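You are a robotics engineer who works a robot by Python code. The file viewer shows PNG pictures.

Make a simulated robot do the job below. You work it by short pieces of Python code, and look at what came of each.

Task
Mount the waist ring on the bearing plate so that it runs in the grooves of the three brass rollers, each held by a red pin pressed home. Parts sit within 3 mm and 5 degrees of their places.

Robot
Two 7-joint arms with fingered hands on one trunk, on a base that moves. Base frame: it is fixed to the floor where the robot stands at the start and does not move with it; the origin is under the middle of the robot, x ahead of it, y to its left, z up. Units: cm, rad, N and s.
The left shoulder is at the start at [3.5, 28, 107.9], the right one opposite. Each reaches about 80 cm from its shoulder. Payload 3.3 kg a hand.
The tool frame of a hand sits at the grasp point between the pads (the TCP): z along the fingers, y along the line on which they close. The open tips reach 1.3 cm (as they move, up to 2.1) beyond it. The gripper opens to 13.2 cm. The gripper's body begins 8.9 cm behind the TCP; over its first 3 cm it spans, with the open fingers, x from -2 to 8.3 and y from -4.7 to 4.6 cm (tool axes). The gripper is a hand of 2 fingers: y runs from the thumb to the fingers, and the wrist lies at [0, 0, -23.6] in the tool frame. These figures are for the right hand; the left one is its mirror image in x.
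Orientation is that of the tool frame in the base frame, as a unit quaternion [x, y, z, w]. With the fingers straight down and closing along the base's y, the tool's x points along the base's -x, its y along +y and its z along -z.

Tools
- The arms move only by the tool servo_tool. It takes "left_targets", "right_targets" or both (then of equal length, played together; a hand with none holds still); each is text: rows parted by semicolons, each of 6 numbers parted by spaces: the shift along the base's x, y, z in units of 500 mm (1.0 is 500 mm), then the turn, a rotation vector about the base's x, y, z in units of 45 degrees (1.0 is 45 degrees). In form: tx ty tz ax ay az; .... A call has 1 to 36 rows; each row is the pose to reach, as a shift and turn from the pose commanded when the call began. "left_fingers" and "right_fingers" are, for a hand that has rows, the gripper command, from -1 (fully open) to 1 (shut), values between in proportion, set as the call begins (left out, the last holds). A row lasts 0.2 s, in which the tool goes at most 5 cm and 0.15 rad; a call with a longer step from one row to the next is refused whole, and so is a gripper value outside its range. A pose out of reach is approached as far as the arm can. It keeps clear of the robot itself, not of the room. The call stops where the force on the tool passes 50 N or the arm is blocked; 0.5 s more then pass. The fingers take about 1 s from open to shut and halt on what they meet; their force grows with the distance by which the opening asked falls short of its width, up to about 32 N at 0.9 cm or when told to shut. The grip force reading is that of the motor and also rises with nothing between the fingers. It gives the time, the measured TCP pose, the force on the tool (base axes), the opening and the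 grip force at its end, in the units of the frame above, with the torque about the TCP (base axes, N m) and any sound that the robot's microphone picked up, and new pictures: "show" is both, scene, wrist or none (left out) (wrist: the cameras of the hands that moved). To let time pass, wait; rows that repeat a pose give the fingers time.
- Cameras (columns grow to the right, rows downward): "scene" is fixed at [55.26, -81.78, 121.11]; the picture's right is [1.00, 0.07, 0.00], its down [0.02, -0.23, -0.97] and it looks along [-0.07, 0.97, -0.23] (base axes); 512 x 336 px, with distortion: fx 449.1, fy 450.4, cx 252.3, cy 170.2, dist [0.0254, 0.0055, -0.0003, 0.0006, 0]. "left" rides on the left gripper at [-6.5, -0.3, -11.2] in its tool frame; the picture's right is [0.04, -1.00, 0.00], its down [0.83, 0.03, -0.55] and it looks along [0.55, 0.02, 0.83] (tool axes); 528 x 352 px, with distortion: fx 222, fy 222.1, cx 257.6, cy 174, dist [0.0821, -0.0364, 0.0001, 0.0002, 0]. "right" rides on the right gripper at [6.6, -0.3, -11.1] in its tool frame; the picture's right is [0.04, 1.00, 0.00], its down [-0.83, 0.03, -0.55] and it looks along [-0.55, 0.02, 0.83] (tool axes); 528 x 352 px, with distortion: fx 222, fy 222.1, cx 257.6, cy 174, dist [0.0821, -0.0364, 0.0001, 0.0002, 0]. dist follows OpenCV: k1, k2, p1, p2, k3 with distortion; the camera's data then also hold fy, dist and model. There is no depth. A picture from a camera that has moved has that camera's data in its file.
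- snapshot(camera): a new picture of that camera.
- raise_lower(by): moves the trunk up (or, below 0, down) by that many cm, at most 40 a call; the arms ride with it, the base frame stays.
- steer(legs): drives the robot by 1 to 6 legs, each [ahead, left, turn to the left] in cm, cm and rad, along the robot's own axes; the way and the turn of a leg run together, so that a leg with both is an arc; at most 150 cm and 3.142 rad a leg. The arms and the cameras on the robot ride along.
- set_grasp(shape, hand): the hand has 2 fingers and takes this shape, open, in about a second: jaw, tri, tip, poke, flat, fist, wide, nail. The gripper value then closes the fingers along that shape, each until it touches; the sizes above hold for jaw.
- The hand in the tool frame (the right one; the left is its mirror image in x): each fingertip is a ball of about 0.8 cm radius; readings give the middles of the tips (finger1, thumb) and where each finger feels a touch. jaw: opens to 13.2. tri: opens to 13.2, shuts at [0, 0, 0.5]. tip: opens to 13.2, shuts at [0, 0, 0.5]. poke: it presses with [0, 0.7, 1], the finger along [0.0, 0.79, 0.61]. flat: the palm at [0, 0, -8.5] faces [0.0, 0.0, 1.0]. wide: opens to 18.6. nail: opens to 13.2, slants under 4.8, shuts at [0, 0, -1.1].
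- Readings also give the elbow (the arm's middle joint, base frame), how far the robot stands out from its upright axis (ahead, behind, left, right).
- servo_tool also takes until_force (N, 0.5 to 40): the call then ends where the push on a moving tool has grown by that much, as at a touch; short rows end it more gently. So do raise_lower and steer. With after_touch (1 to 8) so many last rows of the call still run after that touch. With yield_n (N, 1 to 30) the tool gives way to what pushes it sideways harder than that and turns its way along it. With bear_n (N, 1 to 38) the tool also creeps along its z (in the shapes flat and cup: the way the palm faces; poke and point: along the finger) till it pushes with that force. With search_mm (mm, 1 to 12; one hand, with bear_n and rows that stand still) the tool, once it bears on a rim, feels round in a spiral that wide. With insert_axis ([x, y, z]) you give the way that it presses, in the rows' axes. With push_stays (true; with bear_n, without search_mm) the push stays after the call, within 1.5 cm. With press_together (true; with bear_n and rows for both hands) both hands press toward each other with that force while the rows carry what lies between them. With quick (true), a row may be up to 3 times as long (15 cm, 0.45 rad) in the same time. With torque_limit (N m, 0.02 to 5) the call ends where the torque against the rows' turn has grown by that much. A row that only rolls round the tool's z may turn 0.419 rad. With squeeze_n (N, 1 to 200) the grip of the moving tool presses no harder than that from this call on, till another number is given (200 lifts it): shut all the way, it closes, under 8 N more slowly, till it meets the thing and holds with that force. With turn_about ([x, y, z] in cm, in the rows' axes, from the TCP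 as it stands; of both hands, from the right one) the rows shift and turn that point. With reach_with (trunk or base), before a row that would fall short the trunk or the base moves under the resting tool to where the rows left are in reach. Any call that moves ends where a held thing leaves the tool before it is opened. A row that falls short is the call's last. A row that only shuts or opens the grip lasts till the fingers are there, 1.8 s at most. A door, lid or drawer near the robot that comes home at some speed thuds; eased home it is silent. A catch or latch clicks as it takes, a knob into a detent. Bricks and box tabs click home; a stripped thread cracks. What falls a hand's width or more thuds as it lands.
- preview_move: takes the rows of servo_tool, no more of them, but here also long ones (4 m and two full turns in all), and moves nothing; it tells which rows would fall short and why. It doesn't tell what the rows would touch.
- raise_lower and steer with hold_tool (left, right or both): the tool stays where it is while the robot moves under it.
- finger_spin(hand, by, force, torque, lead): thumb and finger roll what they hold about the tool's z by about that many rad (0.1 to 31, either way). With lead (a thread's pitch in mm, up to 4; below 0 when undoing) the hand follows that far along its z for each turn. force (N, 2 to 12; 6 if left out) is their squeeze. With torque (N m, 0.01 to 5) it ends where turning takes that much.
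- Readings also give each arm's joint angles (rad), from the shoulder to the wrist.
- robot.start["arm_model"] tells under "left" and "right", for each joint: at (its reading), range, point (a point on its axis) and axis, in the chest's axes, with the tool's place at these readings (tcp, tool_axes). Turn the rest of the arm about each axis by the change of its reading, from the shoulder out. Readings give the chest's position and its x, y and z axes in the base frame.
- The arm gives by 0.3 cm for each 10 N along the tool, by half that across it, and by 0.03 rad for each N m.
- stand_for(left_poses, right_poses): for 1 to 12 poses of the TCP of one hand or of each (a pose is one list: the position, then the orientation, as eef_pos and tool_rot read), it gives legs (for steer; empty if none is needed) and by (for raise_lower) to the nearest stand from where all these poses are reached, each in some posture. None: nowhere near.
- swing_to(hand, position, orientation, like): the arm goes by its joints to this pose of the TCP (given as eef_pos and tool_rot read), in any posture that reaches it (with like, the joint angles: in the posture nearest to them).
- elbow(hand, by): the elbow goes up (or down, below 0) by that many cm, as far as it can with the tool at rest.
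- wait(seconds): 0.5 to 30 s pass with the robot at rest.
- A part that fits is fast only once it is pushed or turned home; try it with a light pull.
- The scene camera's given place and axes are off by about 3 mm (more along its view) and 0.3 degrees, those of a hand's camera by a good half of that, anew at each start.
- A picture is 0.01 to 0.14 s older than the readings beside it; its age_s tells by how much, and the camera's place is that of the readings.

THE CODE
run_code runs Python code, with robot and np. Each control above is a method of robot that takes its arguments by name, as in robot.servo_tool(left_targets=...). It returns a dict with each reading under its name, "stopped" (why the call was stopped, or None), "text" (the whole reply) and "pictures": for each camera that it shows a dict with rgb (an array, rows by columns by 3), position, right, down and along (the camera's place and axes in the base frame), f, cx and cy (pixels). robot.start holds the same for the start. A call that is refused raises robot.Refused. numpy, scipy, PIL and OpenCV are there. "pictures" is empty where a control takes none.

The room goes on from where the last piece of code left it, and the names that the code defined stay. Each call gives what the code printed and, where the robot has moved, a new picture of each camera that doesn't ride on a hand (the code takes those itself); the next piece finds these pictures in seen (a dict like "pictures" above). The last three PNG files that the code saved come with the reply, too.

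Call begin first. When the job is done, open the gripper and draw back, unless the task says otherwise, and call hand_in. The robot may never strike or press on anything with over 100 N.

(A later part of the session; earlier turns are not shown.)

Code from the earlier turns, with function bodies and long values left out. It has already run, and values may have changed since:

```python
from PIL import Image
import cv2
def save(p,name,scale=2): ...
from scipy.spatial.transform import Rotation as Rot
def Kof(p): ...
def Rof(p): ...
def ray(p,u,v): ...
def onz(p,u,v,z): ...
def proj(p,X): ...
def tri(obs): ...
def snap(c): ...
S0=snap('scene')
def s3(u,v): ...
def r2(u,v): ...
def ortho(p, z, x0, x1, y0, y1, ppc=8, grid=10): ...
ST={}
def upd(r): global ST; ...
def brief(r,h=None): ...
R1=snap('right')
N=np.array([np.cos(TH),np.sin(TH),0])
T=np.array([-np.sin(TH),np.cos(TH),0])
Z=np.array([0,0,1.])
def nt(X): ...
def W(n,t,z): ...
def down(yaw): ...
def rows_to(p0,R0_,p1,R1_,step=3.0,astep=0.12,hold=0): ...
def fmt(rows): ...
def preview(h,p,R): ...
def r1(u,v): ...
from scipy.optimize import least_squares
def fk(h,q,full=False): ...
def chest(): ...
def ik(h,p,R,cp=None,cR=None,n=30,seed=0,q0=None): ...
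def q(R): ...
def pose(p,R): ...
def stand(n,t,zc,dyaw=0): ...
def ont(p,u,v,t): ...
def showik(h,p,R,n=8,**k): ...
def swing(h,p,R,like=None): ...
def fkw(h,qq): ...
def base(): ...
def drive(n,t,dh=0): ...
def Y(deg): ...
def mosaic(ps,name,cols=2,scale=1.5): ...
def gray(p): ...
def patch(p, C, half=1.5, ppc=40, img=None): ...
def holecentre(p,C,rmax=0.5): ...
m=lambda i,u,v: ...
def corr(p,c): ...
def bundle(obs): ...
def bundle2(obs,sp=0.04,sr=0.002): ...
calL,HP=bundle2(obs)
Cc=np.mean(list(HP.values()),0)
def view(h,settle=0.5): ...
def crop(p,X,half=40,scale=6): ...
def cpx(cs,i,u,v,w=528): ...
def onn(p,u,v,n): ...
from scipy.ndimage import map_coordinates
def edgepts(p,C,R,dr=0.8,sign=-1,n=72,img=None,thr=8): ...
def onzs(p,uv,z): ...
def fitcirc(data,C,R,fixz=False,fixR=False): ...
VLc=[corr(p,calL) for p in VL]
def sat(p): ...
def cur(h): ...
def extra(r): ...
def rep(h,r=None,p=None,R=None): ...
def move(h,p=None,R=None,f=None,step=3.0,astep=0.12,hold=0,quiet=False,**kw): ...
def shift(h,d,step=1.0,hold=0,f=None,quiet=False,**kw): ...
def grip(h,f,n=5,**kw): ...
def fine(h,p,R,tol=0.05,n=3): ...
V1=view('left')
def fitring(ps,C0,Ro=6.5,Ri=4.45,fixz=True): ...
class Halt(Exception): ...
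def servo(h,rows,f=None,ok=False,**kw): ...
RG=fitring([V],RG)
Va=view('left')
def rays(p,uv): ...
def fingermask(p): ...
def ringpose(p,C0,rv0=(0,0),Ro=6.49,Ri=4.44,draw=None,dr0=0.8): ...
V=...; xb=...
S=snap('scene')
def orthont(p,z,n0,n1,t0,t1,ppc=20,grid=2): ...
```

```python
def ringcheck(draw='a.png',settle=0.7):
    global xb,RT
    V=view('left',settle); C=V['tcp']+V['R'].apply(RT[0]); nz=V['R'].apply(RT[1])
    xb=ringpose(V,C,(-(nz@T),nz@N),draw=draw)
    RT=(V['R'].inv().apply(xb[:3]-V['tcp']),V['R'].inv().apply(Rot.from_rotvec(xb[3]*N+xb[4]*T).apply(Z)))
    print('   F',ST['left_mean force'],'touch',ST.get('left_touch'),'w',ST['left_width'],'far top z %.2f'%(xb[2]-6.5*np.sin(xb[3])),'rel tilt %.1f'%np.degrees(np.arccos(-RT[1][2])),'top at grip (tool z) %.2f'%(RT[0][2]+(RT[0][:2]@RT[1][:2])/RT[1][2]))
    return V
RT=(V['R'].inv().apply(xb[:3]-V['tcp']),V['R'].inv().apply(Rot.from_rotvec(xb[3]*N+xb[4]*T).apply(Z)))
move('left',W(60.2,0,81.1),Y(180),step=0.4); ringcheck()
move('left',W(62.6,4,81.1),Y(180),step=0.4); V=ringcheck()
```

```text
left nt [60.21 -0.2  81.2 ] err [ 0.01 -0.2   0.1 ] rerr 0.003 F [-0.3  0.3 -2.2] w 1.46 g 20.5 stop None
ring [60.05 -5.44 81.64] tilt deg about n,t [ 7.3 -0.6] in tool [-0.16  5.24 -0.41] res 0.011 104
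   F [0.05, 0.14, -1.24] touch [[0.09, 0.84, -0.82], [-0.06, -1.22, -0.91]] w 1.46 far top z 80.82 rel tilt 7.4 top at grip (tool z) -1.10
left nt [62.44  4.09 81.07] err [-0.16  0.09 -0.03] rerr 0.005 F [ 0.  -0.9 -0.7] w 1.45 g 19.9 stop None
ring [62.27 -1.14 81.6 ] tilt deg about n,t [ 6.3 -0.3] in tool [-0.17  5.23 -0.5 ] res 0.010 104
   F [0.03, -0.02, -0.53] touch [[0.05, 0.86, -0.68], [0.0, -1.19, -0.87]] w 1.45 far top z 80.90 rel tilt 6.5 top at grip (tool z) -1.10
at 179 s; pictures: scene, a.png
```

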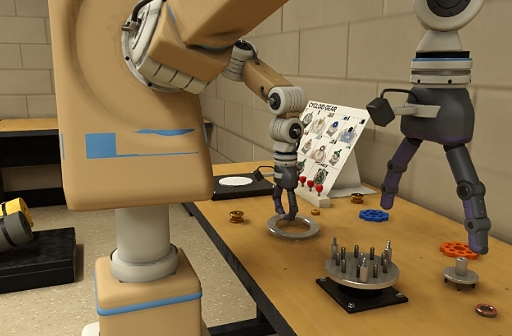

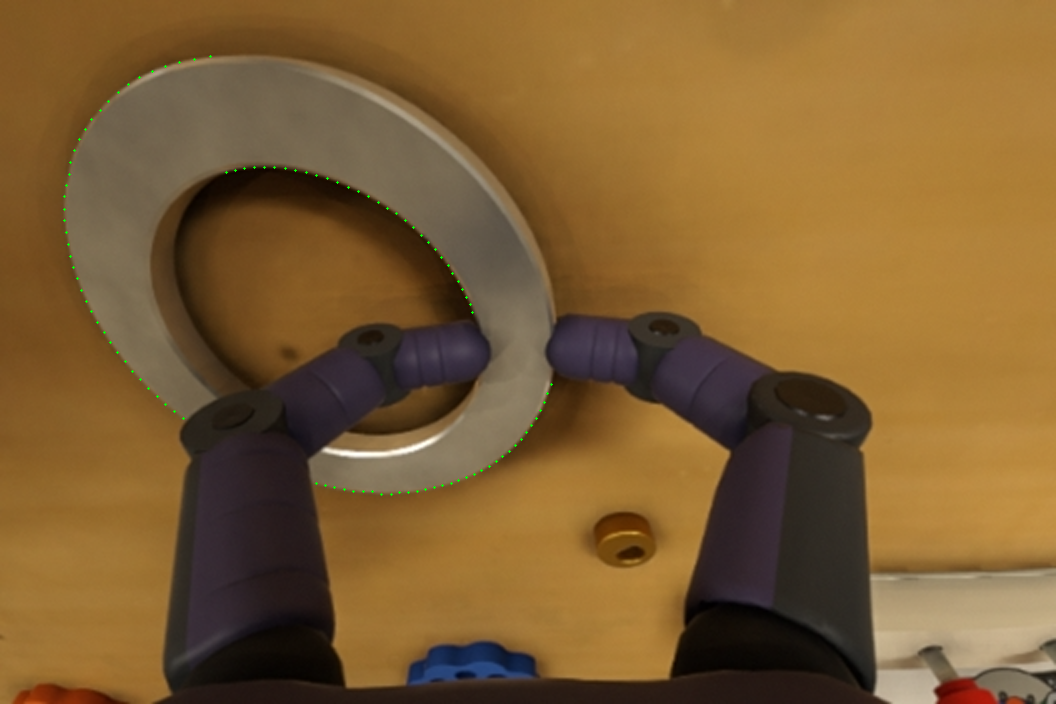

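```python
def tilt(deg,yaw=180): return Rot.from_rotvec(N*np.radians(deg))*Y(yaw)
move('left',W(62.3,17,81.1),Y(180),step=0.5); ringcheck()
move('left',W(61.05,22,81.1),Y(180),step=0.5); ringcheck()
move('left',W(61.05,23,82.5),tilt(7),step=0.2,astep=0.012); ringcheck()
move('left',W(61.05,24,83.9),tilt(14),step=0.2,astep=0.012); V=ringcheck(); print(ST['left_joint angles'])
```

```text
left nt [62.41 17.01 81.31] err [0.11 0.01 0.21] rerr 0.004 F [-0.3 -0.6 -1.3] w 1.37 g 20.0 stop None
ring [62.26 11.75 81.71] tilt deg about n,t [ 7.3 -0.5] in tool [-0.16  5.25 -0.41] res 0.010 104
   F [-0.13, 0.05, -0.42] touch [[0.01, 0.78, -0.69], [0.0, -1.18, -0.82]] w 1.37 far top z 80.88 rel tilt 7.1 top at grip (tool z) -1.07
left nt [61.06 22.1  80.9 ] err [ 0.01  0.1  -0.2 ] rerr 0.009 F [0.8 0.2 0.4] w 1.36 g 20.4 stop None
ring [60.93 16.82 81.46] tilt deg about n,t [ 5.7 -0.3] in tool [-0.13  5.26 -0.57] res 0.011 103
   F [-0.25, 0.88, 0.24] touch [[-0.06, 0.69, -0.85], [-0.11, -1.11, -0.9]] w 1.36 far top z 80.82 rel tilt 5.6 top at grip (tool z) -1.09
left nt [61.1 22.9 82.7] err [ 0.05 -0.1   0.2 ] rerr 0.006 F [ 0.1 -0.3 -0.3] w 1.35 g 20.1 stop None
ring [60.96 17.6  82.47] tilt deg about n,t [13.9 -0.5] in tool [-0.15  5.29 -0.43] res 0.011 102
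   F [-0.08, -0.06, -0.52] touch [[0.1, 0.93, -0.82], [0.07, -1.1, -0.84]] w 1.35 far top z 80.90 rel tilt 6.9 top at grip (tool z) -1.07
left nt [61.02 24.07 83.77] err [-0.03  0.07 -0.13] rerr 0.004 F [-0.6 -1.1 -0.7] w 1.35 g 19.5 stop None
ring [60.86 18.82 83.03] tilt deg about n,t [19.5 -0.4] in tool [-0.17  5.27 -0.54] res 0.010 103
   F [0.28, 0.08, -0.28] touch [[-0.01, 0.74, -0.71], [-0.01, -1.13, -0.83]] w 1.35 far top z 80.86 rel tilt 5.6 top at grip (tool z) -1.05
[1.691, 0.691, -2.147, 1.74, -1.26, -0.134, 1.025]
at 196 s; pictures: scene, a.png
```

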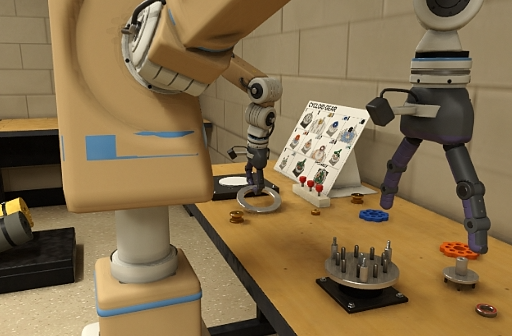

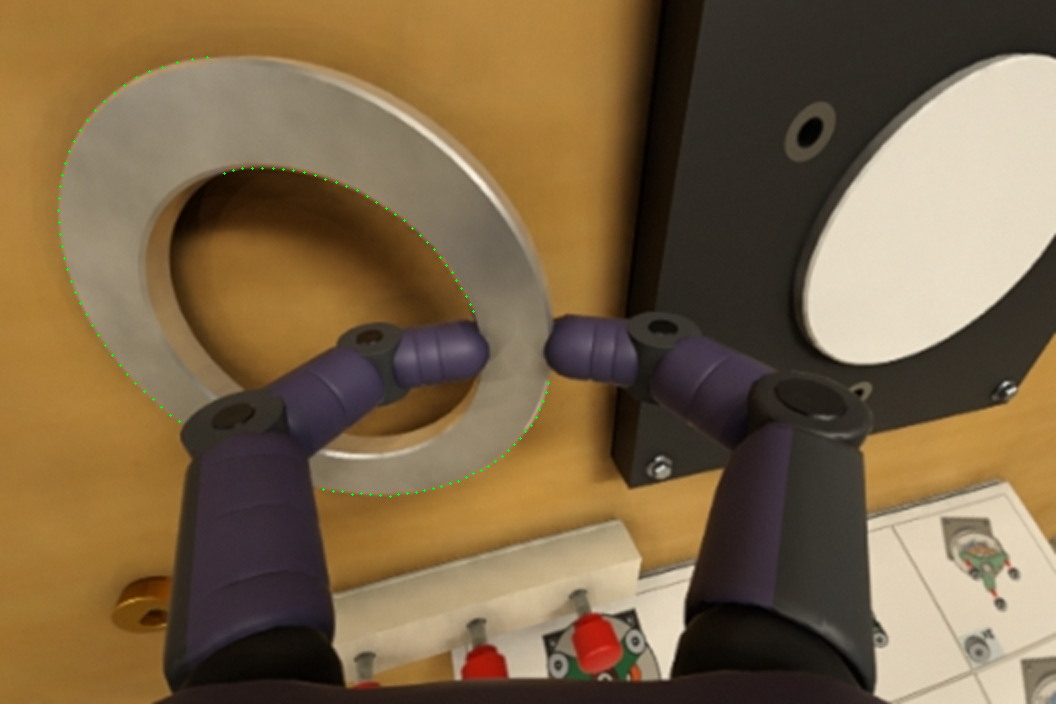

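```python
move('left',W(61.05,34.3,83.9),tilt(14),step=0.5); ringcheck()
move('left',W(61.05,37,83.9),tilt(9),step=0.3,astep=0.012); ringcheck()
move('left',W(61.05,40,83.9),tilt(5),step=0.3,astep=0.012); V=ringcheck(); print(ST['left_joint angles'])
```

```text
left nt [61.08 34.23 83.84] err [ 0.03 -0.07 -0.06] rerr 0.002 F [-0.9 -0.7 -0.8] w 1.34 g 19.4 stop None
ring [60.93 28.95 83.01] tilt deg about n,t [20.7 -0.7] in tool [-0.15  5.32 -0.51] res 0.010 65
   F [0.59, -0.2, -0.39] touch [[-0.17, 0.9, -0.87], [0.02, -1.14, -0.78]] w 1.34 far top z 80.72 rel tilt 6.6 top at grip (tool z) -1.13
left nt [61.21 36.98 84.12] err [ 0.16 -0.02  0.22] rerr 0.003 F [-0.3 -0.1 -1. ] w 1.36 g 19.8 stop None
ring [61.06 31.68 83.75] tilt deg about n,t [16.  -0.4] in tool [-0.16  5.29 -0.46] res 0.002 39
   F [0.6, -0.72, -0.29] touch [[-0.01, 0.92, -0.91], [0.01, -1.1, -0.79]] w 1.36 far top z 81.96 rel tilt 6.8 top at grip (tool z) -1.09
left nt [60.95 40.08 83.81] err [-0.1   0.08 -0.09] rerr 0.001 F [ 0.7 -0.7 -0.3] w 1.39 g 20.1 stop None
ring [59.76 42.83 95.9 ] tilt deg about n,t [39.  15.6] in tool [ -1.17  -3.79 -11.81] res 0.240 4
   F [0.69, -0.59, -0.31] touch [[-0.12, 0.81, -0.86], [0.0, -1.05, -0.89]] w 1.39 far top z 91.81 rel tilt 37.5 top at grip (tool z) -8.80
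[1.737, 1.063, -2.197, 1.358, -1.117, 0.087, 0.298]
at 208 s; pictures: scene, a.png
```

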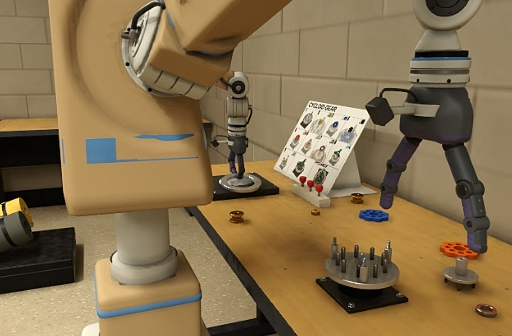

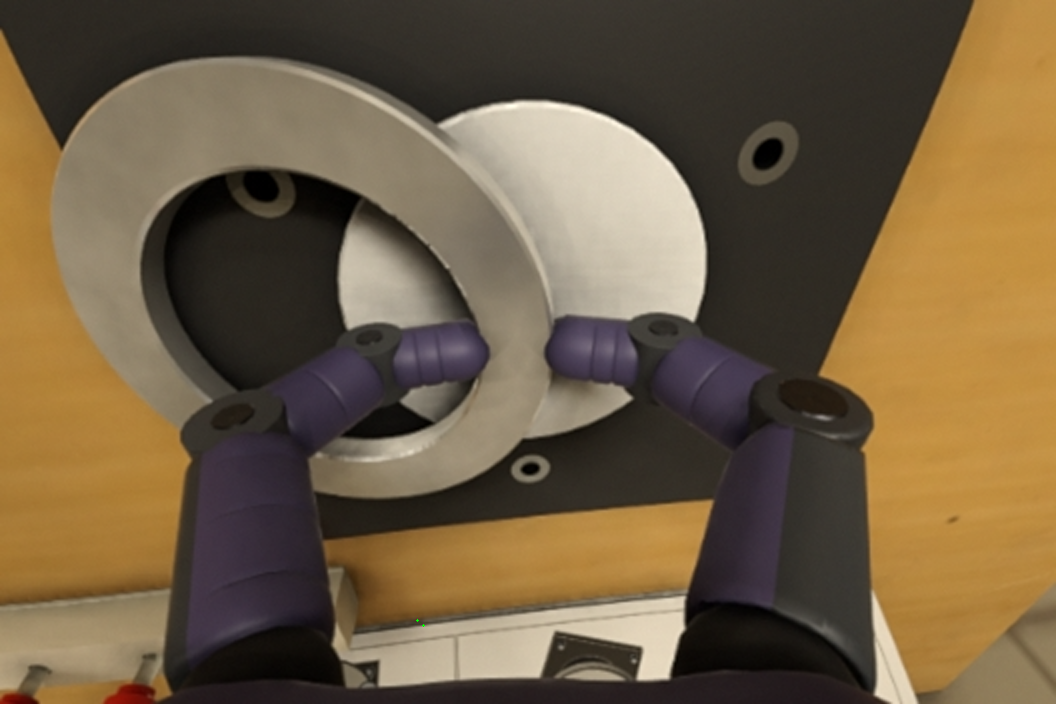

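```python
def ringpose(p,C0,rv0=(0,0),Ro=6.49,Ri=4.44,draw=None,dr0=0.5,flat=False):
    x=np.r_[C0,rv0]; g=gray(p); fm=fingermask2(p); o=np.array(p['position'])
    for it in range(4):
        Rm=Rot.from_rotvec(x[3]*N+x[4]*T); E=[]; dr=dr0 if it<2 else 0.3
        for R_,side in ((Ro,1),(Ri,-1)):
            for a in np.linspace(0,2*np.pi,120,endpoint=False):
                d=Rm.apply(np.cos(a)*N+np.sin(a)*T); P=x[:3]+R_*d
                if side*(d@(P-o))<0.3: continue
                rr=np.linspace(R_-dr,R_+dr,61); uv=proj(p,x[:3]+rr[:,None]*d)
                if uv.min()<1 or uv[:,0].max()>526 or uv[:,1].max()>350: continue
                v=map_coordinates(g,[uv[:,1],uv[:,0]],order=1); v=np.convolve(np.pad(v,3,'edge'),np.ones(7)/7,'valid'); dv=-np.gradient(v); i=np.argmax(dv[2:-2])+2
                if -(v[min(60,i+10)]-v[max(0,i-10)])>20 and not fm[int(uv[i,1]+.5),int(uv[i,0]+.5)]: E.append((*uv[i],R_))
        E=np.array(E); D=rays(p,E[:,:2])
        def f(y):
            nz=Rot.from_rotvec(y[3]*N+y[4]*T).apply(Z); P=o+D*(((y[:3]-o)@nz)/(D@nz))[:,None]
            return np.r_[np.linalg.norm(P-y[:3],axis=1)-E[:,2],(y[3:]*1000 if flat else []),([(y[2]-C0[2])*30] if flat==2 else [])]
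        s=least_squares(f,x,loss='cauchy',f_scale=0.03); x=s.x
    print('ring',nt(x[:3]).round(2),'tilt deg about n,t',np.degrees(x[3:]).round(1),'in tool',p['R'].inv().apply(x[:3]-p['tcp']).round(2),'res %.3f'%np.median(np.abs(s.fun)),len(E))
    if draw:
        im=cv2.resize(np.asarray(p['rgb']).astype(np.uint8),None,fx=2,fy=2,interpolation=cv2.INTER_CUBIC)
        for u,v,_ in E: cv2.circle(im,(int(2*u+1),int(2*v+1)),1,(0,255,0),-1)
        Image.fromarray(im).save(draw)
    return x
def fingermask2(p):
    a=cv2.GaussianBlur(np.asarray(p['rgb']).astype(np.float32),(0,0),1.0)
    m=(a[...,2]>a[...,1]*1.08)
    return cv2.dilate(m.astype(np.uint8),np.ones((9,9),np.uint8))>0
RT=(np.array([-0.16,5.29,-0.5]),np.array([0,np.sin(0.11),-np.cos(0.11)]))
move('left',W(61.05,43,84.0),tilt(3),step=0.3,astep=0.012)
move('left',W(61.05,45.9,84.0),tilt(1),step=0.2,astep=0.012); V=ringcheck()
```

```text
left nt [61.02 43.02 83.94] err [-0.03  0.02 -0.06] rerr 0.005 F [ 0.9 -1.5 -0.8] w 1.4 g 20.3 stop None
left nt [61.07 45.88 84.03] err [ 0.02 -0.02  0.03] rerr 0.003 F [-1.5 -0.4 -0.7] w 1.38 g 20.3 stop None
ring [60.91 40.59 84.42] tilt deg about n,t [ 7.9 -0.5] in tool [-0.16  5.27 -0.48] res 0.008 74
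   F [0.03, -0.19, -0.92] touch [[0.04, 0.8, -0.87], [-0.01, -1.14, -0.95]] w 1.38 far top z 83.52 rel tilt 7.0 top at grip (tool z) -1.12
at 215 s; pictures: scene, a.png
```

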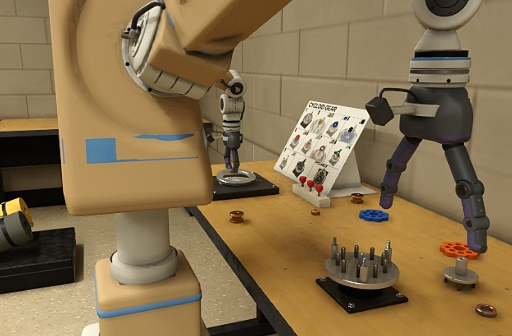

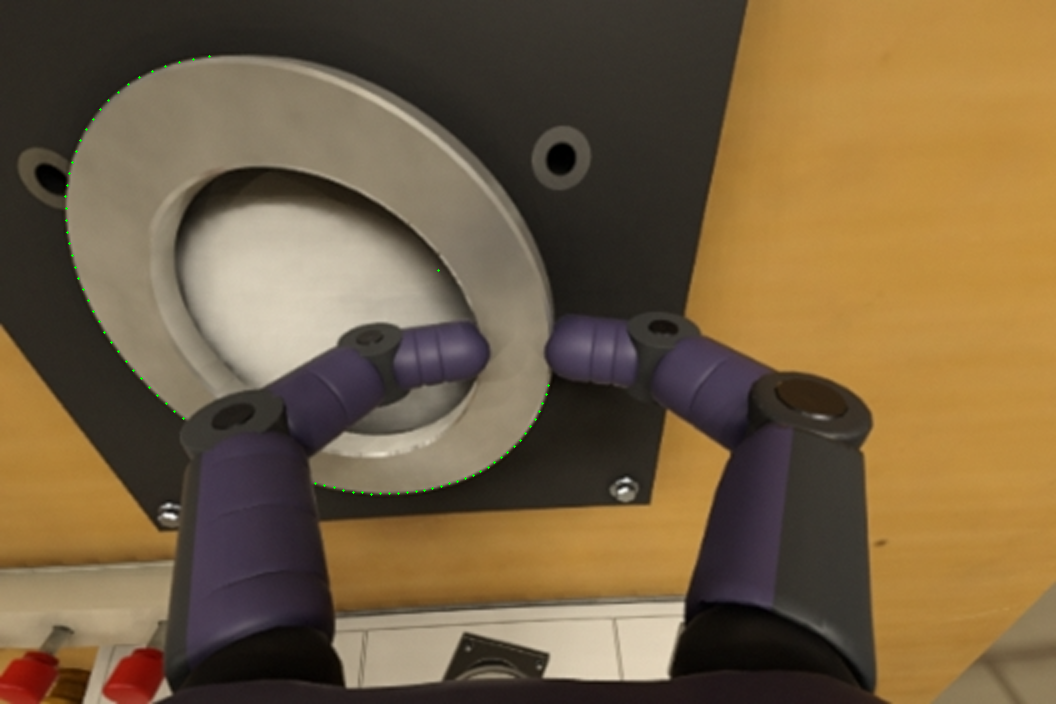

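```python
move('left',W(61.05,46.02,83.0),tilt(0),step=0.15,astep=0.012); V=ringcheck()
shift('left',-0.7*Z,step=0.1,until_force=3); V=ringcheck()
def holeoff(V,keys):
    d=[]
    for k in keys:
        uv,C=holecentre(V,HP[k]); d.append(C-HP[k]); print(' ',k,nt(C-HP[k]).round(2))
    return np.mean(d,0)
d=holeoff(V,['H2']); print('ring off centre',nt(xb[:3]-Cc-d))
```

```text
left nt [60.98 46.06 82.9 ] err [-0.07  0.04 -0.1 ] rerr 0.006 F [-0.1  1.2 -0.3] w 1.4 g 19.7 stop None
ring [61.02 40.68 83.79] tilt deg about n,t [3.1 0.6] in tool [ 0.03  5.36 -0.91] res 0.033 104
   F [0.32, 0.28, 0.23] touch [[0.06, 0.71, -0.76], [-0.06, -1.2, -0.91]] w 1.4 far top z 83.43 rel tilt 3.0 top at grip (tool z) -1.19
  !! ["stopped in row 7 (left hand): the force on the tool changed by as much as was asked; the commanded pose now lies on the row's line, as far along as the tool got"]
left nt [60.94 46.14 82.5 ]   F [-0.3 -0.1  0.3] w 1.4 g 20.0 stop stopped in row 7 (left hand): the force on the tool changed by as much as was asked; the commanded pose now lies on the row's line, as far along as the tool got
ring [60.97 40.78 83.66] tilt deg about n,t [0.8 0.5] in tool [ 0.01  5.35 -1.17] res 0.031 99
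   F [0.35, 0.33, 0.48] touch [[-0.11, 0.77, -0.73], [0.04, -1.21, -1.09]] w 1.4 far top z 83.58 rel tilt 0.9 top at grip (tool z) -1.23
  H2 [0.03 0.08 0.  ]
ring off centre [0.041 0.006 1.604]
at 220 s; pictures: scene, a.png
```

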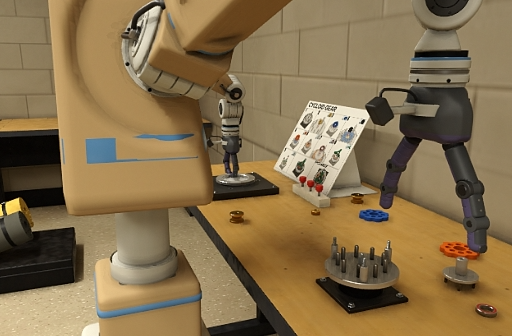

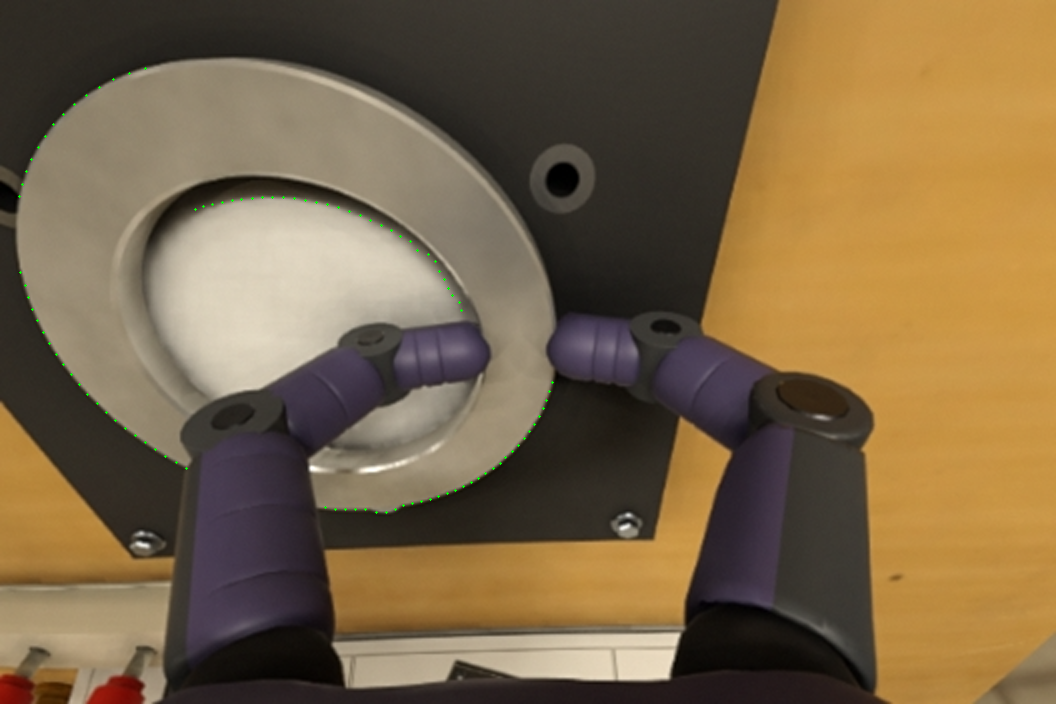

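```python
grip('left',0.5,n=5)
shift('left',3*Z,step=0.5)
move('left',W(63,40.7,92),Y(180),f=-1)
Va=view('left')
move('left',W(59,40.7,88),Y(180))
Vb=view('left')
def ringflat(V,C0=None,z=83.63):
    C0=np.array(Cc if C0 is None else C0); C0[2]=z
    for it in range(3):
        e=edgepts(V,C0,6.49,0.5,-1,n=120,thr=25); P=onzs(V,e,z); fm=fingermask2(V)
        k=(((P-C0)[:,:2]*(P-V['position'])[:,:2]).sum(1)>0)&~fm[(e[:,1]+.5).astype(int),(e[:,0]+.5).astype(int)]
        C0,R_,res=fitcirc([(V,e[k])],C0,6.49,fixz=True); C0[2]=z
    print('ring',nt(C0).round(2),'R %.3f res %.3f'%(R_,res),k.sum()); return C0
for V in (Va,Vb):
    c=ringflat(V); d=holeoff(V,['H1','H2','H3'] if V is Va else ['H1','H2']); print('off centre',nt(c-Cc-d))
mosaic([Va,Vb],'a.png')
```

```text
left nt [60.99 45.94 82.47]   F [ 0.3 -0.3  0.1] w 3.3 g 0.1 stop None
  tips [[-0.06, 2.36, -1.17], [-0.02, -2.54, -1.06]] []
left nt [60.93 45.98 85.42]   F [-0.6  0.7  0.8] w 3.29 g 0.0 stop None
left nt [62.85 40.71 91.91] err [-0.15  0.01 -0.09] rerr 0.005 F [ 1.1 -0.   0.2] w 12.91 g 0.1 stop None
left nt [59.18 40.79 87.95] err [ 0.18  0.09 -0.05] rerr 0.003 F [-1.7  0.6 -0.5] w 13.18 g 0.1 stop None
ring [60.88 40.76 83.63] R 6.493 res 0.009 98
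  H1 [ 0.03 -0.01  0.  ]
  H2 [ 0.04 -0.01  0.  ]
  H3 [ 0.01 -0.02  0.  ]
off centre [-0.045  0.082  1.569]
ring [60.88 40.8  83.63] R 6.471 res 0.007 94
  H1 [0.07 0.05 0.  ]
  H2 [0.07 0.01 0.  ]
off centre [-0.081  0.076  1.569]
at 227 s; pictures: scene, a.png
```

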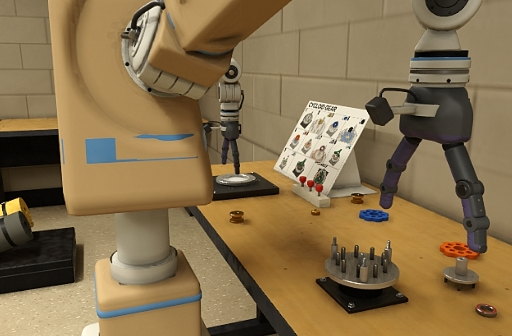

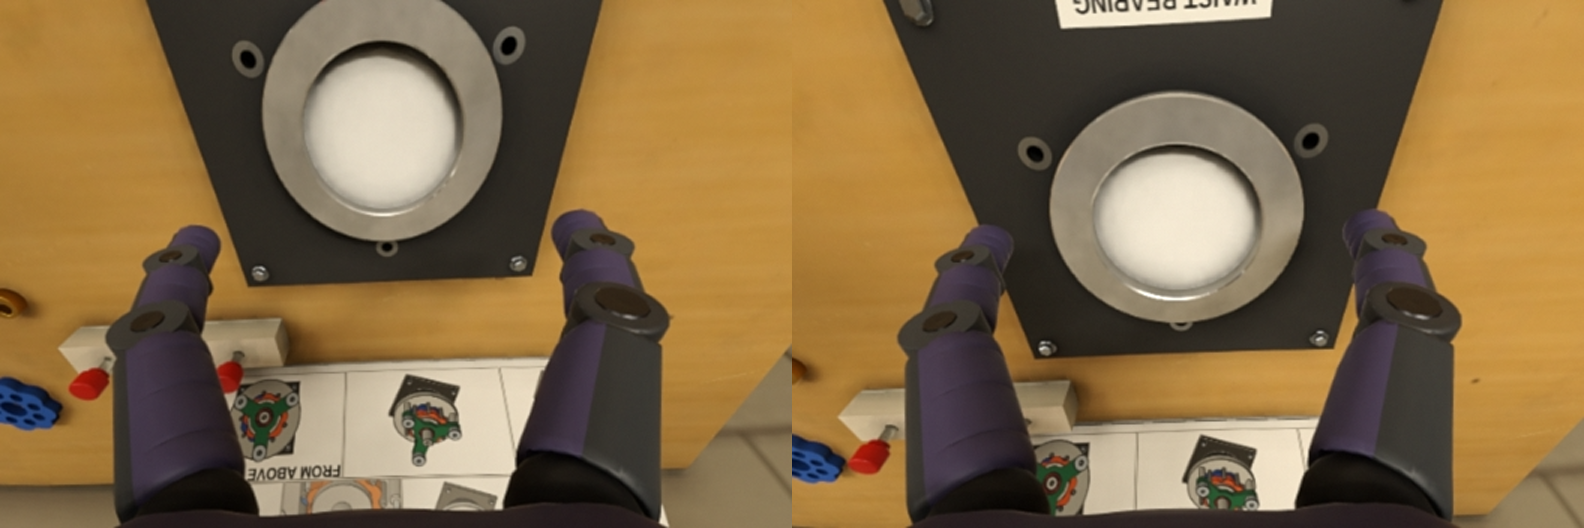

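```python
upd(robot.set_grasp(shape='jaw',hand='left'))
move('left',W(62,30,98),Y(180),f=0.2)
move('left',W(70,10,98),Y(180))
V=view('left'); save(V,'a.png'); VB0=V
S=snap('scene'); save(S,'b.png',3)
print(base()); 
for uv in [(177,255),(212,195),(206,320),(166,225)]:
    print(uv,[nt(ont(S,*uv,tt)).round(1) for tt in (-25,-15,-5)])
print(robot.stand_for(left_poses=[pose(W(90.4,13.9,81.6),Y(180))])['text'])
print(robot.stand_for(left_poses=[pose(W(90.4,13.9,81.6),Rot.from_rotvec(-T*0.3)*Y(180))])['text'])
```

```text
left nt [61.87 29.93 97.95] err [-0.13 -0.07 -0.05] rerr 0.006 F [-0.2  0.4 -0.3] w 6.41 g 0.0 stop None
left nt [70.28 10.06 98.25] err [0.28 0.06 0.25] rerr 0.005 F [0.  0.3 0.3] w 5.23 g 0.1 stop None
(np.float64(24.07901737488516), np.float64(-14.905982767331329), np.float64(0.01750298564336944))
(177, 255) [array([ 29.3, -25. ,  88.9]), array([ 31. , -15. ,  84.4]), array([32.7, -5. , 80. ])]
(212, 195) [array([ 35.7, -25. ,  99. ]), array([ 38.3, -15. ,  95.9]), array([40.9, -5. , 92.9])]
(206, 320) [array([ 34.1, -25. ,  75.4]), array([ 36.5, -15. ,  69.1]), array([38.8, -5. , 62.8])]
(166, 225) [array([ 27.6, -25. ,  94.6]), array([ 29.1, -15. ,  90.9]), array([30.6, -5. , 87.2])]
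legs: [[7.5, 0.0, 0.0], [0.0, 0.0, -0.524]]
by: -20.0
legs: [[0.0, 0.0, -0.524]]
by: -10.0
at 232 s; pictures: scene, a.png, b.png
```

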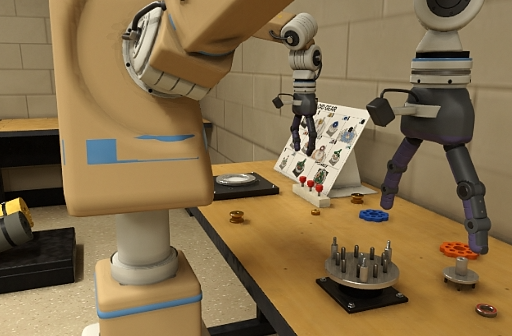

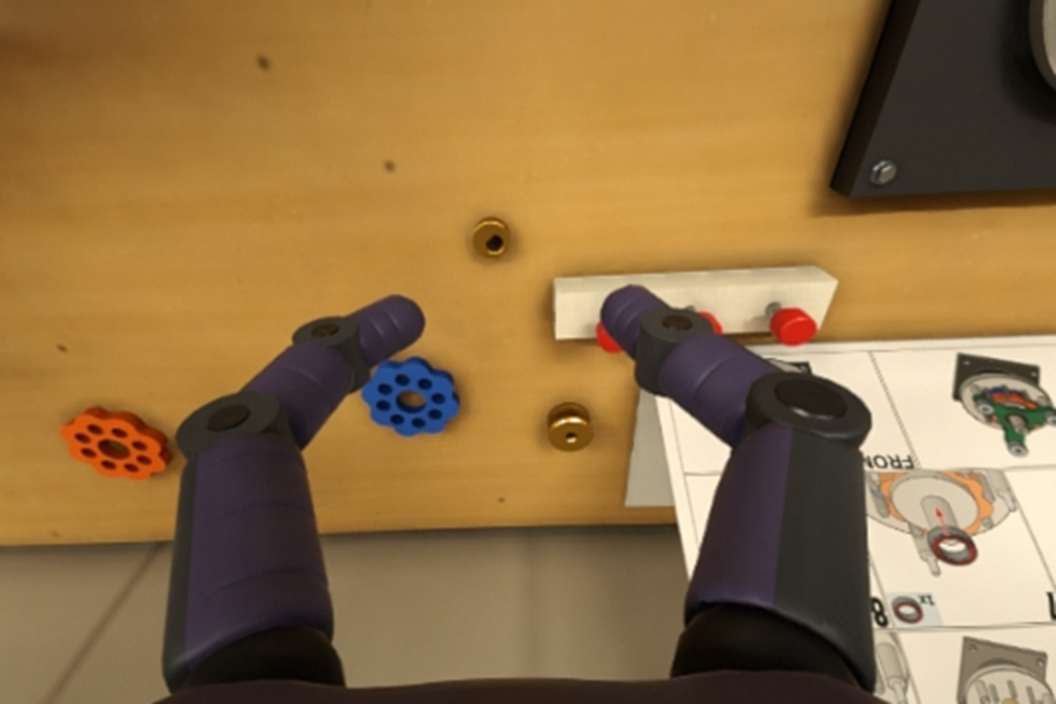

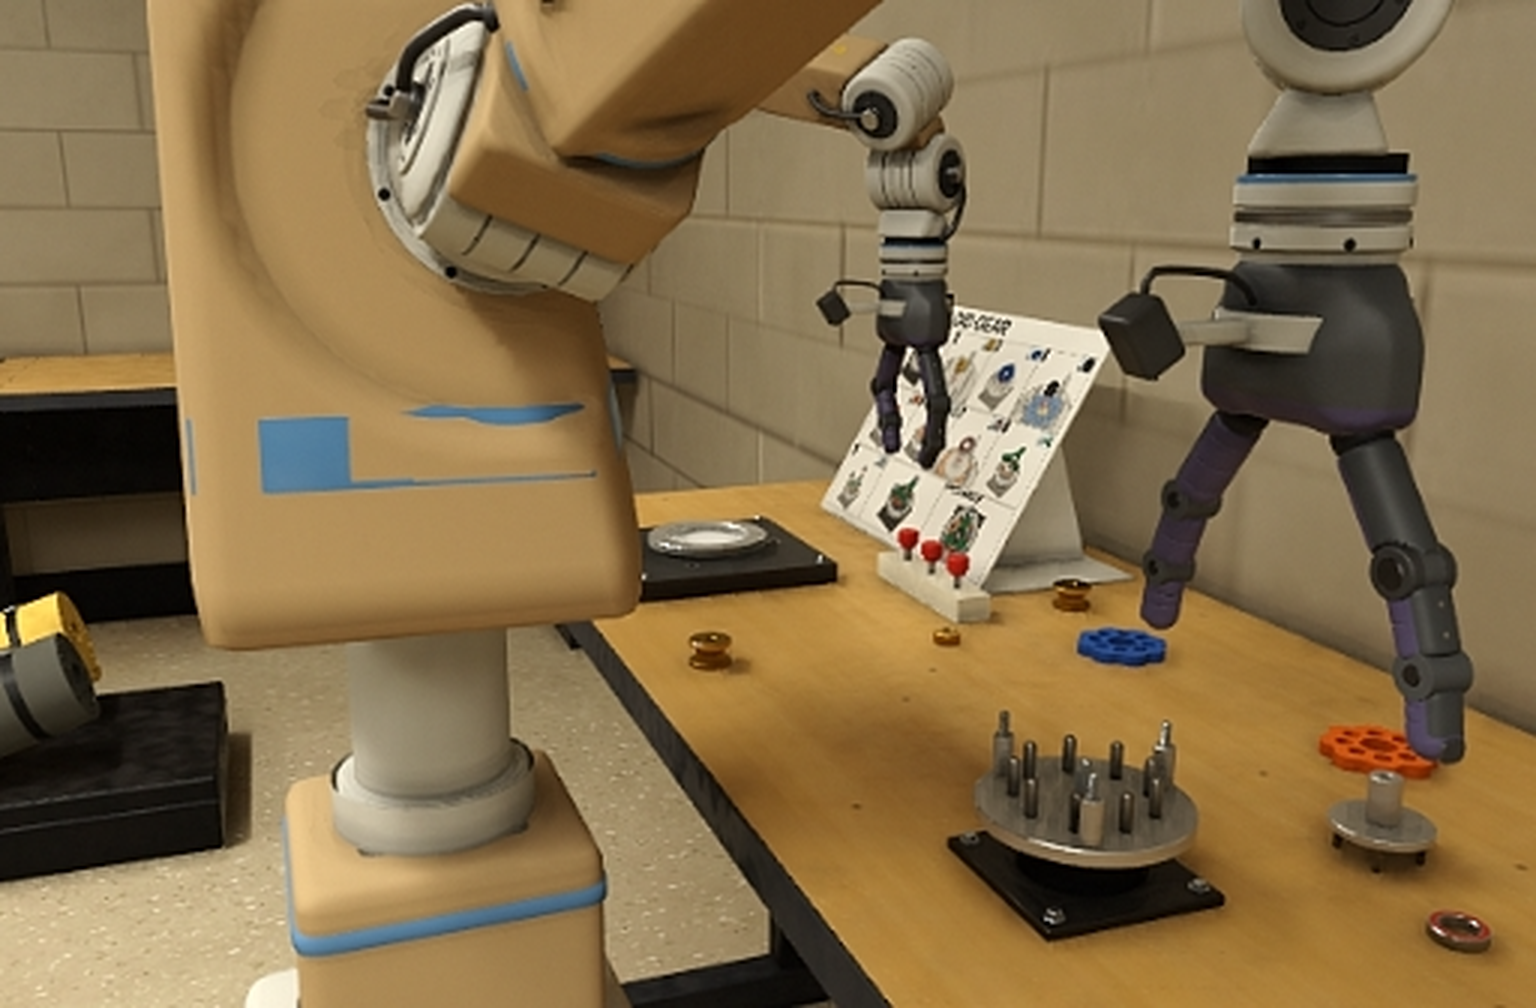

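```python
def h2(u,v): return ((u+.5)/2-.5,(v+.5)/2-.5)
RB=onz(VB0,*h2(571,437),82.33); print('B',nt(RB))
for nm,a,b in [('sheet bottom right',(VB0,*h2(654,385)),None)]: pass
X,e=tri([(VB0,*h2(690,595)),(S,(1108+.5)/3-.5,(350+.5)/3-.5)]); print('sheet edge?',nt(X),e)
X,e=tri([(R1,*h2(398,487)),(S0,(983+.5)/3-.5,(590+.5)/3-.5)]); print('sheet bottom right',nt(X),e)
for uv in [(660,420),(675,510),(690,595)]: print([nt(ont(VB0,*h2(*uv),tt)).round(1) for tt in (21,22)])
print('top right',[nt(ont(S0,(1118+.5)/3-.5,(333+.5)/3-.5,tt)).round(1) for tt in (21,22)], 'bottom',nt(ont(S0,(983+.5)/3-.5,(590+.5)/3-.5,21.5)))
print('foot',nt(onz(VB0,*h2(626,505),80)),nt(onz(VB0,*h2(638,400),80)))
cp,cR=stand(29.5,-11,122.9,-0.42)
for z in (81.6,95):
    showik('left',W(90.4,13.9,z),Y(210),n=3,cp=cp,cR=cR,q0=np.array(ST['left_joint angles']))
```

```text
B [90.742 14.043 82.33 ]
sheet edge? [ 91.703  17.536 100.949] [5.729, 5.729]
sheet bottom right [83.698 19.55  81.227] [0.041, 0.041]
[array([88.6, 21. , 82.8]), array([91. , 22. , 80.2])]
[array([92.3, 21. , 88.4]), array([95. , 22. , 86.4])]
[array([95. , 21. , 92.9]), array([98. , 22. , 91.4])]
top right [array([ 99. ,  21. , 106.7]), array([ 99.7,  22. , 106.6])] bottom [84.84  21.5   80.592]
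foot [102.811  20.168  80.   ] [88.895 19.942 80.   ]
left 0.32 [1.54, 0.73, -1.98, 0.87, -1.15, 0.24, 1.16] [72.0, 19.0, 119.0]
left 0.2 [2.0, 0.76, -2.28, 1.13, -1.27, 0.43, 1.28] [71.0, 21.0, 129.0]
at 232 s; pictures: none, as the robot has not moved
```

```python
drive(29,-11,-0.42)
print(ST['stands out'],nt(ST['left_eef_pos']),nt(ST['right_eef_pos']))
move('left',W(86,8,97),Y(265),f=0.15); print(ST['left_joint angles'])
move('left',W(90.5,12.5,92),Y(265),step=1.5); print(ST['left_joint angles'])
V=view('left'); save(V,'a.png')
```

```text
base [ 29.575 -10.74   -0.428] None
[51.0, 29.3, 43.2, 61.5] [81.373 -8.013 98.32 ] [ 36.517 -61.788 103.4  ]
left nt [85.9   8.2  97.08] err [-0.1   0.2   0.08] rerr 0.007 F [ 0.2 -0.1  0.4] w 5.59 g 0.0 stop None
[2.065, 0.744, -2.204, 1.424, -1.325, 0.382, 2.524]
left nt [90.48 12.2  92.04] err [-0.02 -0.3   0.04] rerr 0.003 F [ 0.7 -0.3 -1.1] w 5.57 g 0.0 stop None
[1.906, 0.707, -2.29, 1.098, -1.21, 0.436, 2.297]
at 241 s; pictures: scene, a.png
```

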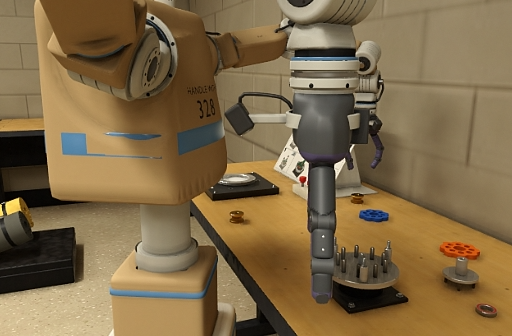

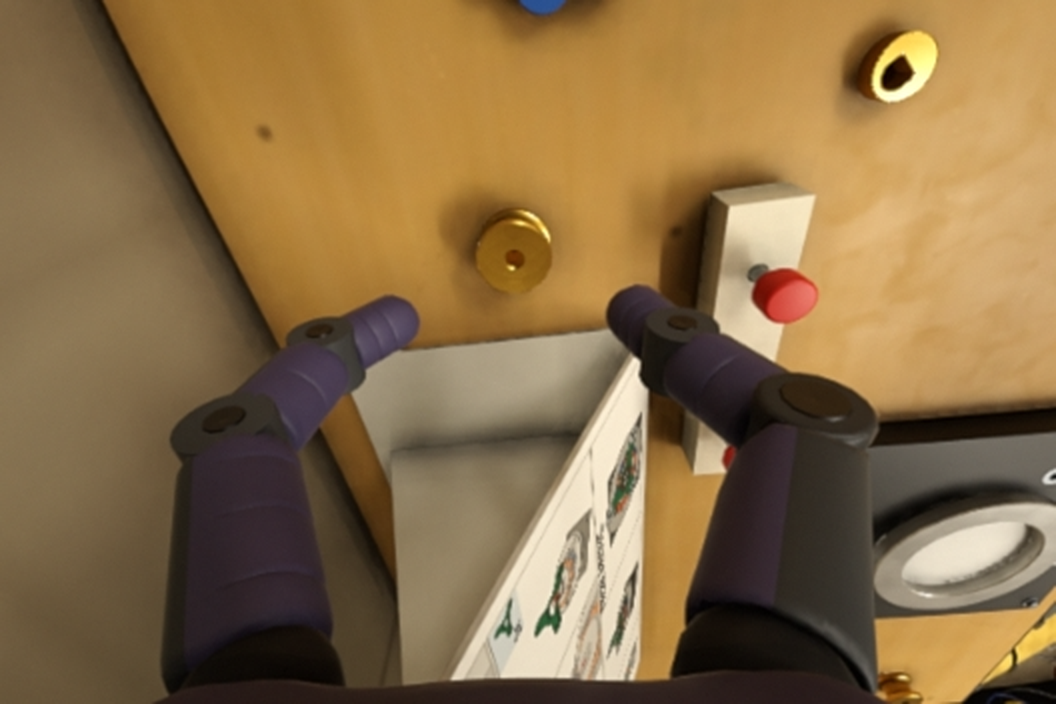

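```python
def circfit(p,C0,radii,dr=0.3,draw=None,thr=10,zfree=False):
    # radii: list of (R, which) which: 'far','all'; colour-gradient edges, common centre at height C0[2]
    C=np.array(C0,float); rgb=np.asarray(p['rgb']).astype(np.float32); fm=fingermask2(p); o=np.array(p['position'])
    for it in range(4):
        E=[]; d_=dr if it<2 else min(dr,0.18)
        for j,(R_,which) in enumerate(radii):
            for a in np.linspace(0,2*np.pi,60,endpoint=False):
                d=np.cos(a)*N+np.sin(a)*T; P=C+R_*d
                if which=='far' and d@(P-o)<-0.5: continue
                rr=np.linspace(max(R_-d_,0.05),R_+d_,41); uv=proj(p,C+rr[:,None]*d)
                if uv.min()<1 or uv[:,0].max()>526 or uv[:,1].max()>350: continue
                v=np.stack([map_coordinates(rgb[...,c],[uv[:,1],uv[:,0]],order=1) for c in range(3)],1)
                v=cv2.GaussianBlur(v.astype(np.float32),(1,11),0,sigmaY=2.5); g=np.linalg.norm(np.gradient(v,axis=0),axis=1); i=np.argmax(g[3:-3])+3
                if np.linalg.norm(v[min(40,i+9)]-v[max(0,i-9)])>thr and not fm[int(uv[i,1]+.5),int(uv[i,0]+.5)]: E.append((*uv[i],j))
        E=np.array(E); P=onzs(p,E[:,:2],C[2])[:,:2]; J=E[:,2].astype(int); R0s=np.array([r[0] for r in radii])
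        s=least_squares(lambda x:np.r_[np.linalg.norm(P-x[:2],axis=1)-x[2:][J],0.5*(x[2:]-R0s)],np.r_[C[:2],R0s],loss='cauchy',f_scale=0.025); C[:2]=s.x[:2]
    if draw is not None:
        im,(u0,v0,sc)=crop(p,C,50,6); im=np.ascontiguousarray(im)
        for u,v,_ in E: cv2.circle(im,(int((u-u0+.5)*sc),int((v-v0+.5)*sc)),1,(0,255,0),-1)
        u,v=proj(p,C)[0]; cv2.drawMarker(im,(int((u-u0+.5)*sc),int((v-v0+.5)*sc)),(255,0,255),cv2.MARKER_CROSS,14,1)
        draw.append(im)
    print('circ',nt(C).round(2),'R',s.x[2:].round(3),'res %.3f'%np.median(np.abs(s.fun)),len(E)); return C
ROL=[(1.87,'far'),(0.48,'all')]
D=[]
RB=onz(V,*h2(514,259),82.33); print(nt(RB)); RB=circfit(V,RB,ROL,draw=D)
G=RB.copy(); G[2]=85.5
move('left',G,Y(265),step=1.0); fine('left',G,Y(265))
V=view('left'); RB=circfit(V,RB,ROL,draw=D); print(V['R'].inv().apply(RB-V['tcp']),ST['left_fingertips'])
save(V,'a.png'); Image.fromarray(np.hstack(D)).save('b.png')
```

```text
[90.601 14.039 82.33 ]
circ [90.58 13.99 82.33] R [1.857 0.453] res 0.021 92
left nt [90.69 14.01 85.41] err [ 0.11  0.03 -0.09] rerr 0.005 F [ 0.2 -0.4 -0.3] w 5.57 g 0.0 stop None
left nt [90.61 13.97 85.55] err [ 0.04 -0.01  0.05] rerr 0.004 F [-0.4 -0.8  0.4] w 5.57 g 0.1 stop None
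circ [90.7  13.94 82.33] R [1.856 0.468] res 0.022 97
[-0.019  0.088  3.219] [[-0.07, 3.67, 0.49], [0.04, -3.71, 0.52]]
at 245 s; pictures: scene, a.png, b.png
```

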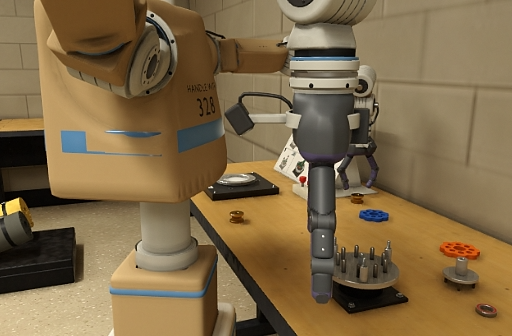

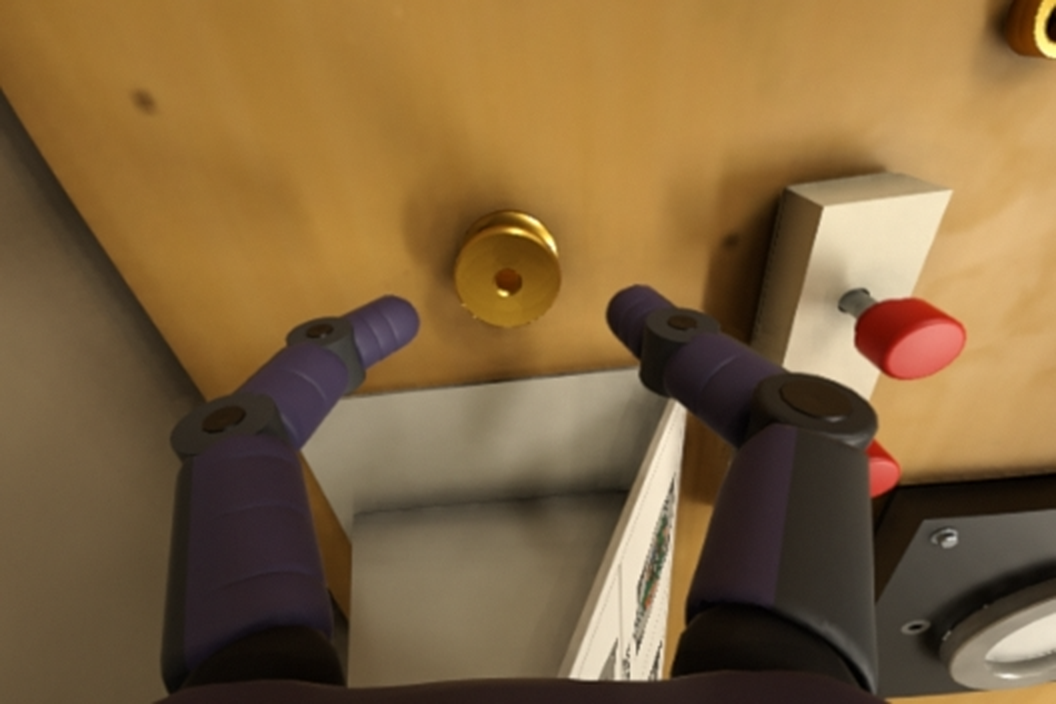

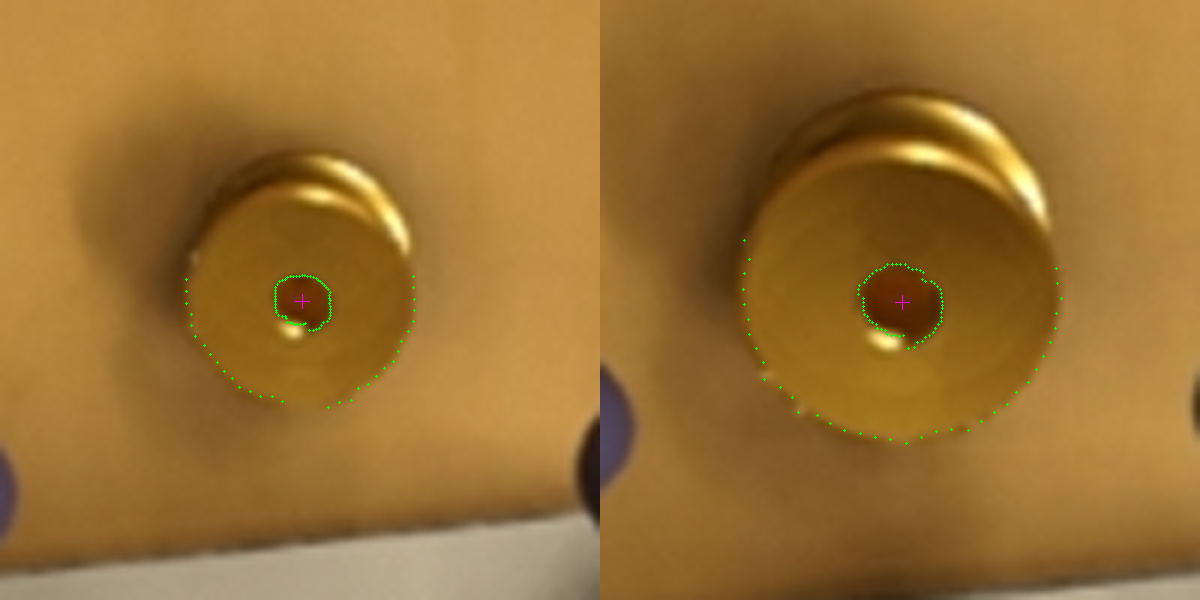

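```python
G=W(90.66,13.96,81.62)
move('left',G,Y(265),step=0.6,until_force=4); fine('left',G,Y(265))
Va=view('left'); D=[]; c=circfit(Va,RB,ROL,draw=D); print(Va['R'].inv().apply(c-Va['tcp']))
grip('left',1,n=6,squeeze_n=14)
Vb=view('left'); c=circfit(Vb,RB,ROL,draw=D); print(Vb['R'].inv().apply(c-Vb['tcp']))
RT_=Vb['R'].inv().apply(c-Vb['tcp'])
shift('left',1.0*Z,step=0.25)
V=view('left',2); print(ST['left_mean force'],ST.get('left_touch'),ST['left_width'])
c=circfit(V,V['tcp']+V['R'].apply(RT_),ROL,draw=D); print(V['R'].inv().apply(c-V['tcp']))
save(V,'a.png'); Image.fromarray(np.hstack(D)).save('b.png')
```

```text
left nt [90.37 14.21 81.51] err [-0.29  0.25 -0.11] rerr 0.001 F [ 0.2 -0.1  0.8] w 5.57 g 0.0 stop None
left nt [90.64 13.98 81.67] err [-0.02  0.02  0.05] rerr 0.002 F [-0.  -0.3  0.1] w 5.57 g 0.0 stop None
circ [90.7  14.1  82.33] R [1.81  0.515] res 0.013 97
[ 0.13   0.051 -0.664]
left nt [90.55 13.92 81.61]   F [ 1.3 -0.7  1.6] w 2.65 g 13.6 stop None
  tips [[-0.05, 2.11, 0.51], [0.01, -2.01, 0.38]] [('left_touch', [[0.15, 1.91, 0.68], [0.0, -1.57, 0.1]])]
circ [90.66 13.97 82.33] R [1.87 0.45] res 0.024 88
[ 0.065  0.097 -0.716]
left nt [90.85 13.86 82.49]   F [ 0.4  0.5 -1.9] w 2.62 g 14.0 stop None
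[0.01, 0.03, -1.42] [[0.13, 1.91, 0.46], [0.04, -1.63, 0.11]] 2.62
circ [91.   13.96 83.19] R [1.834 0.52 ] res 0.019 89
[ 0.109  0.157 -0.716]
at 255 s; pictures: scene, a.png, b.png
```

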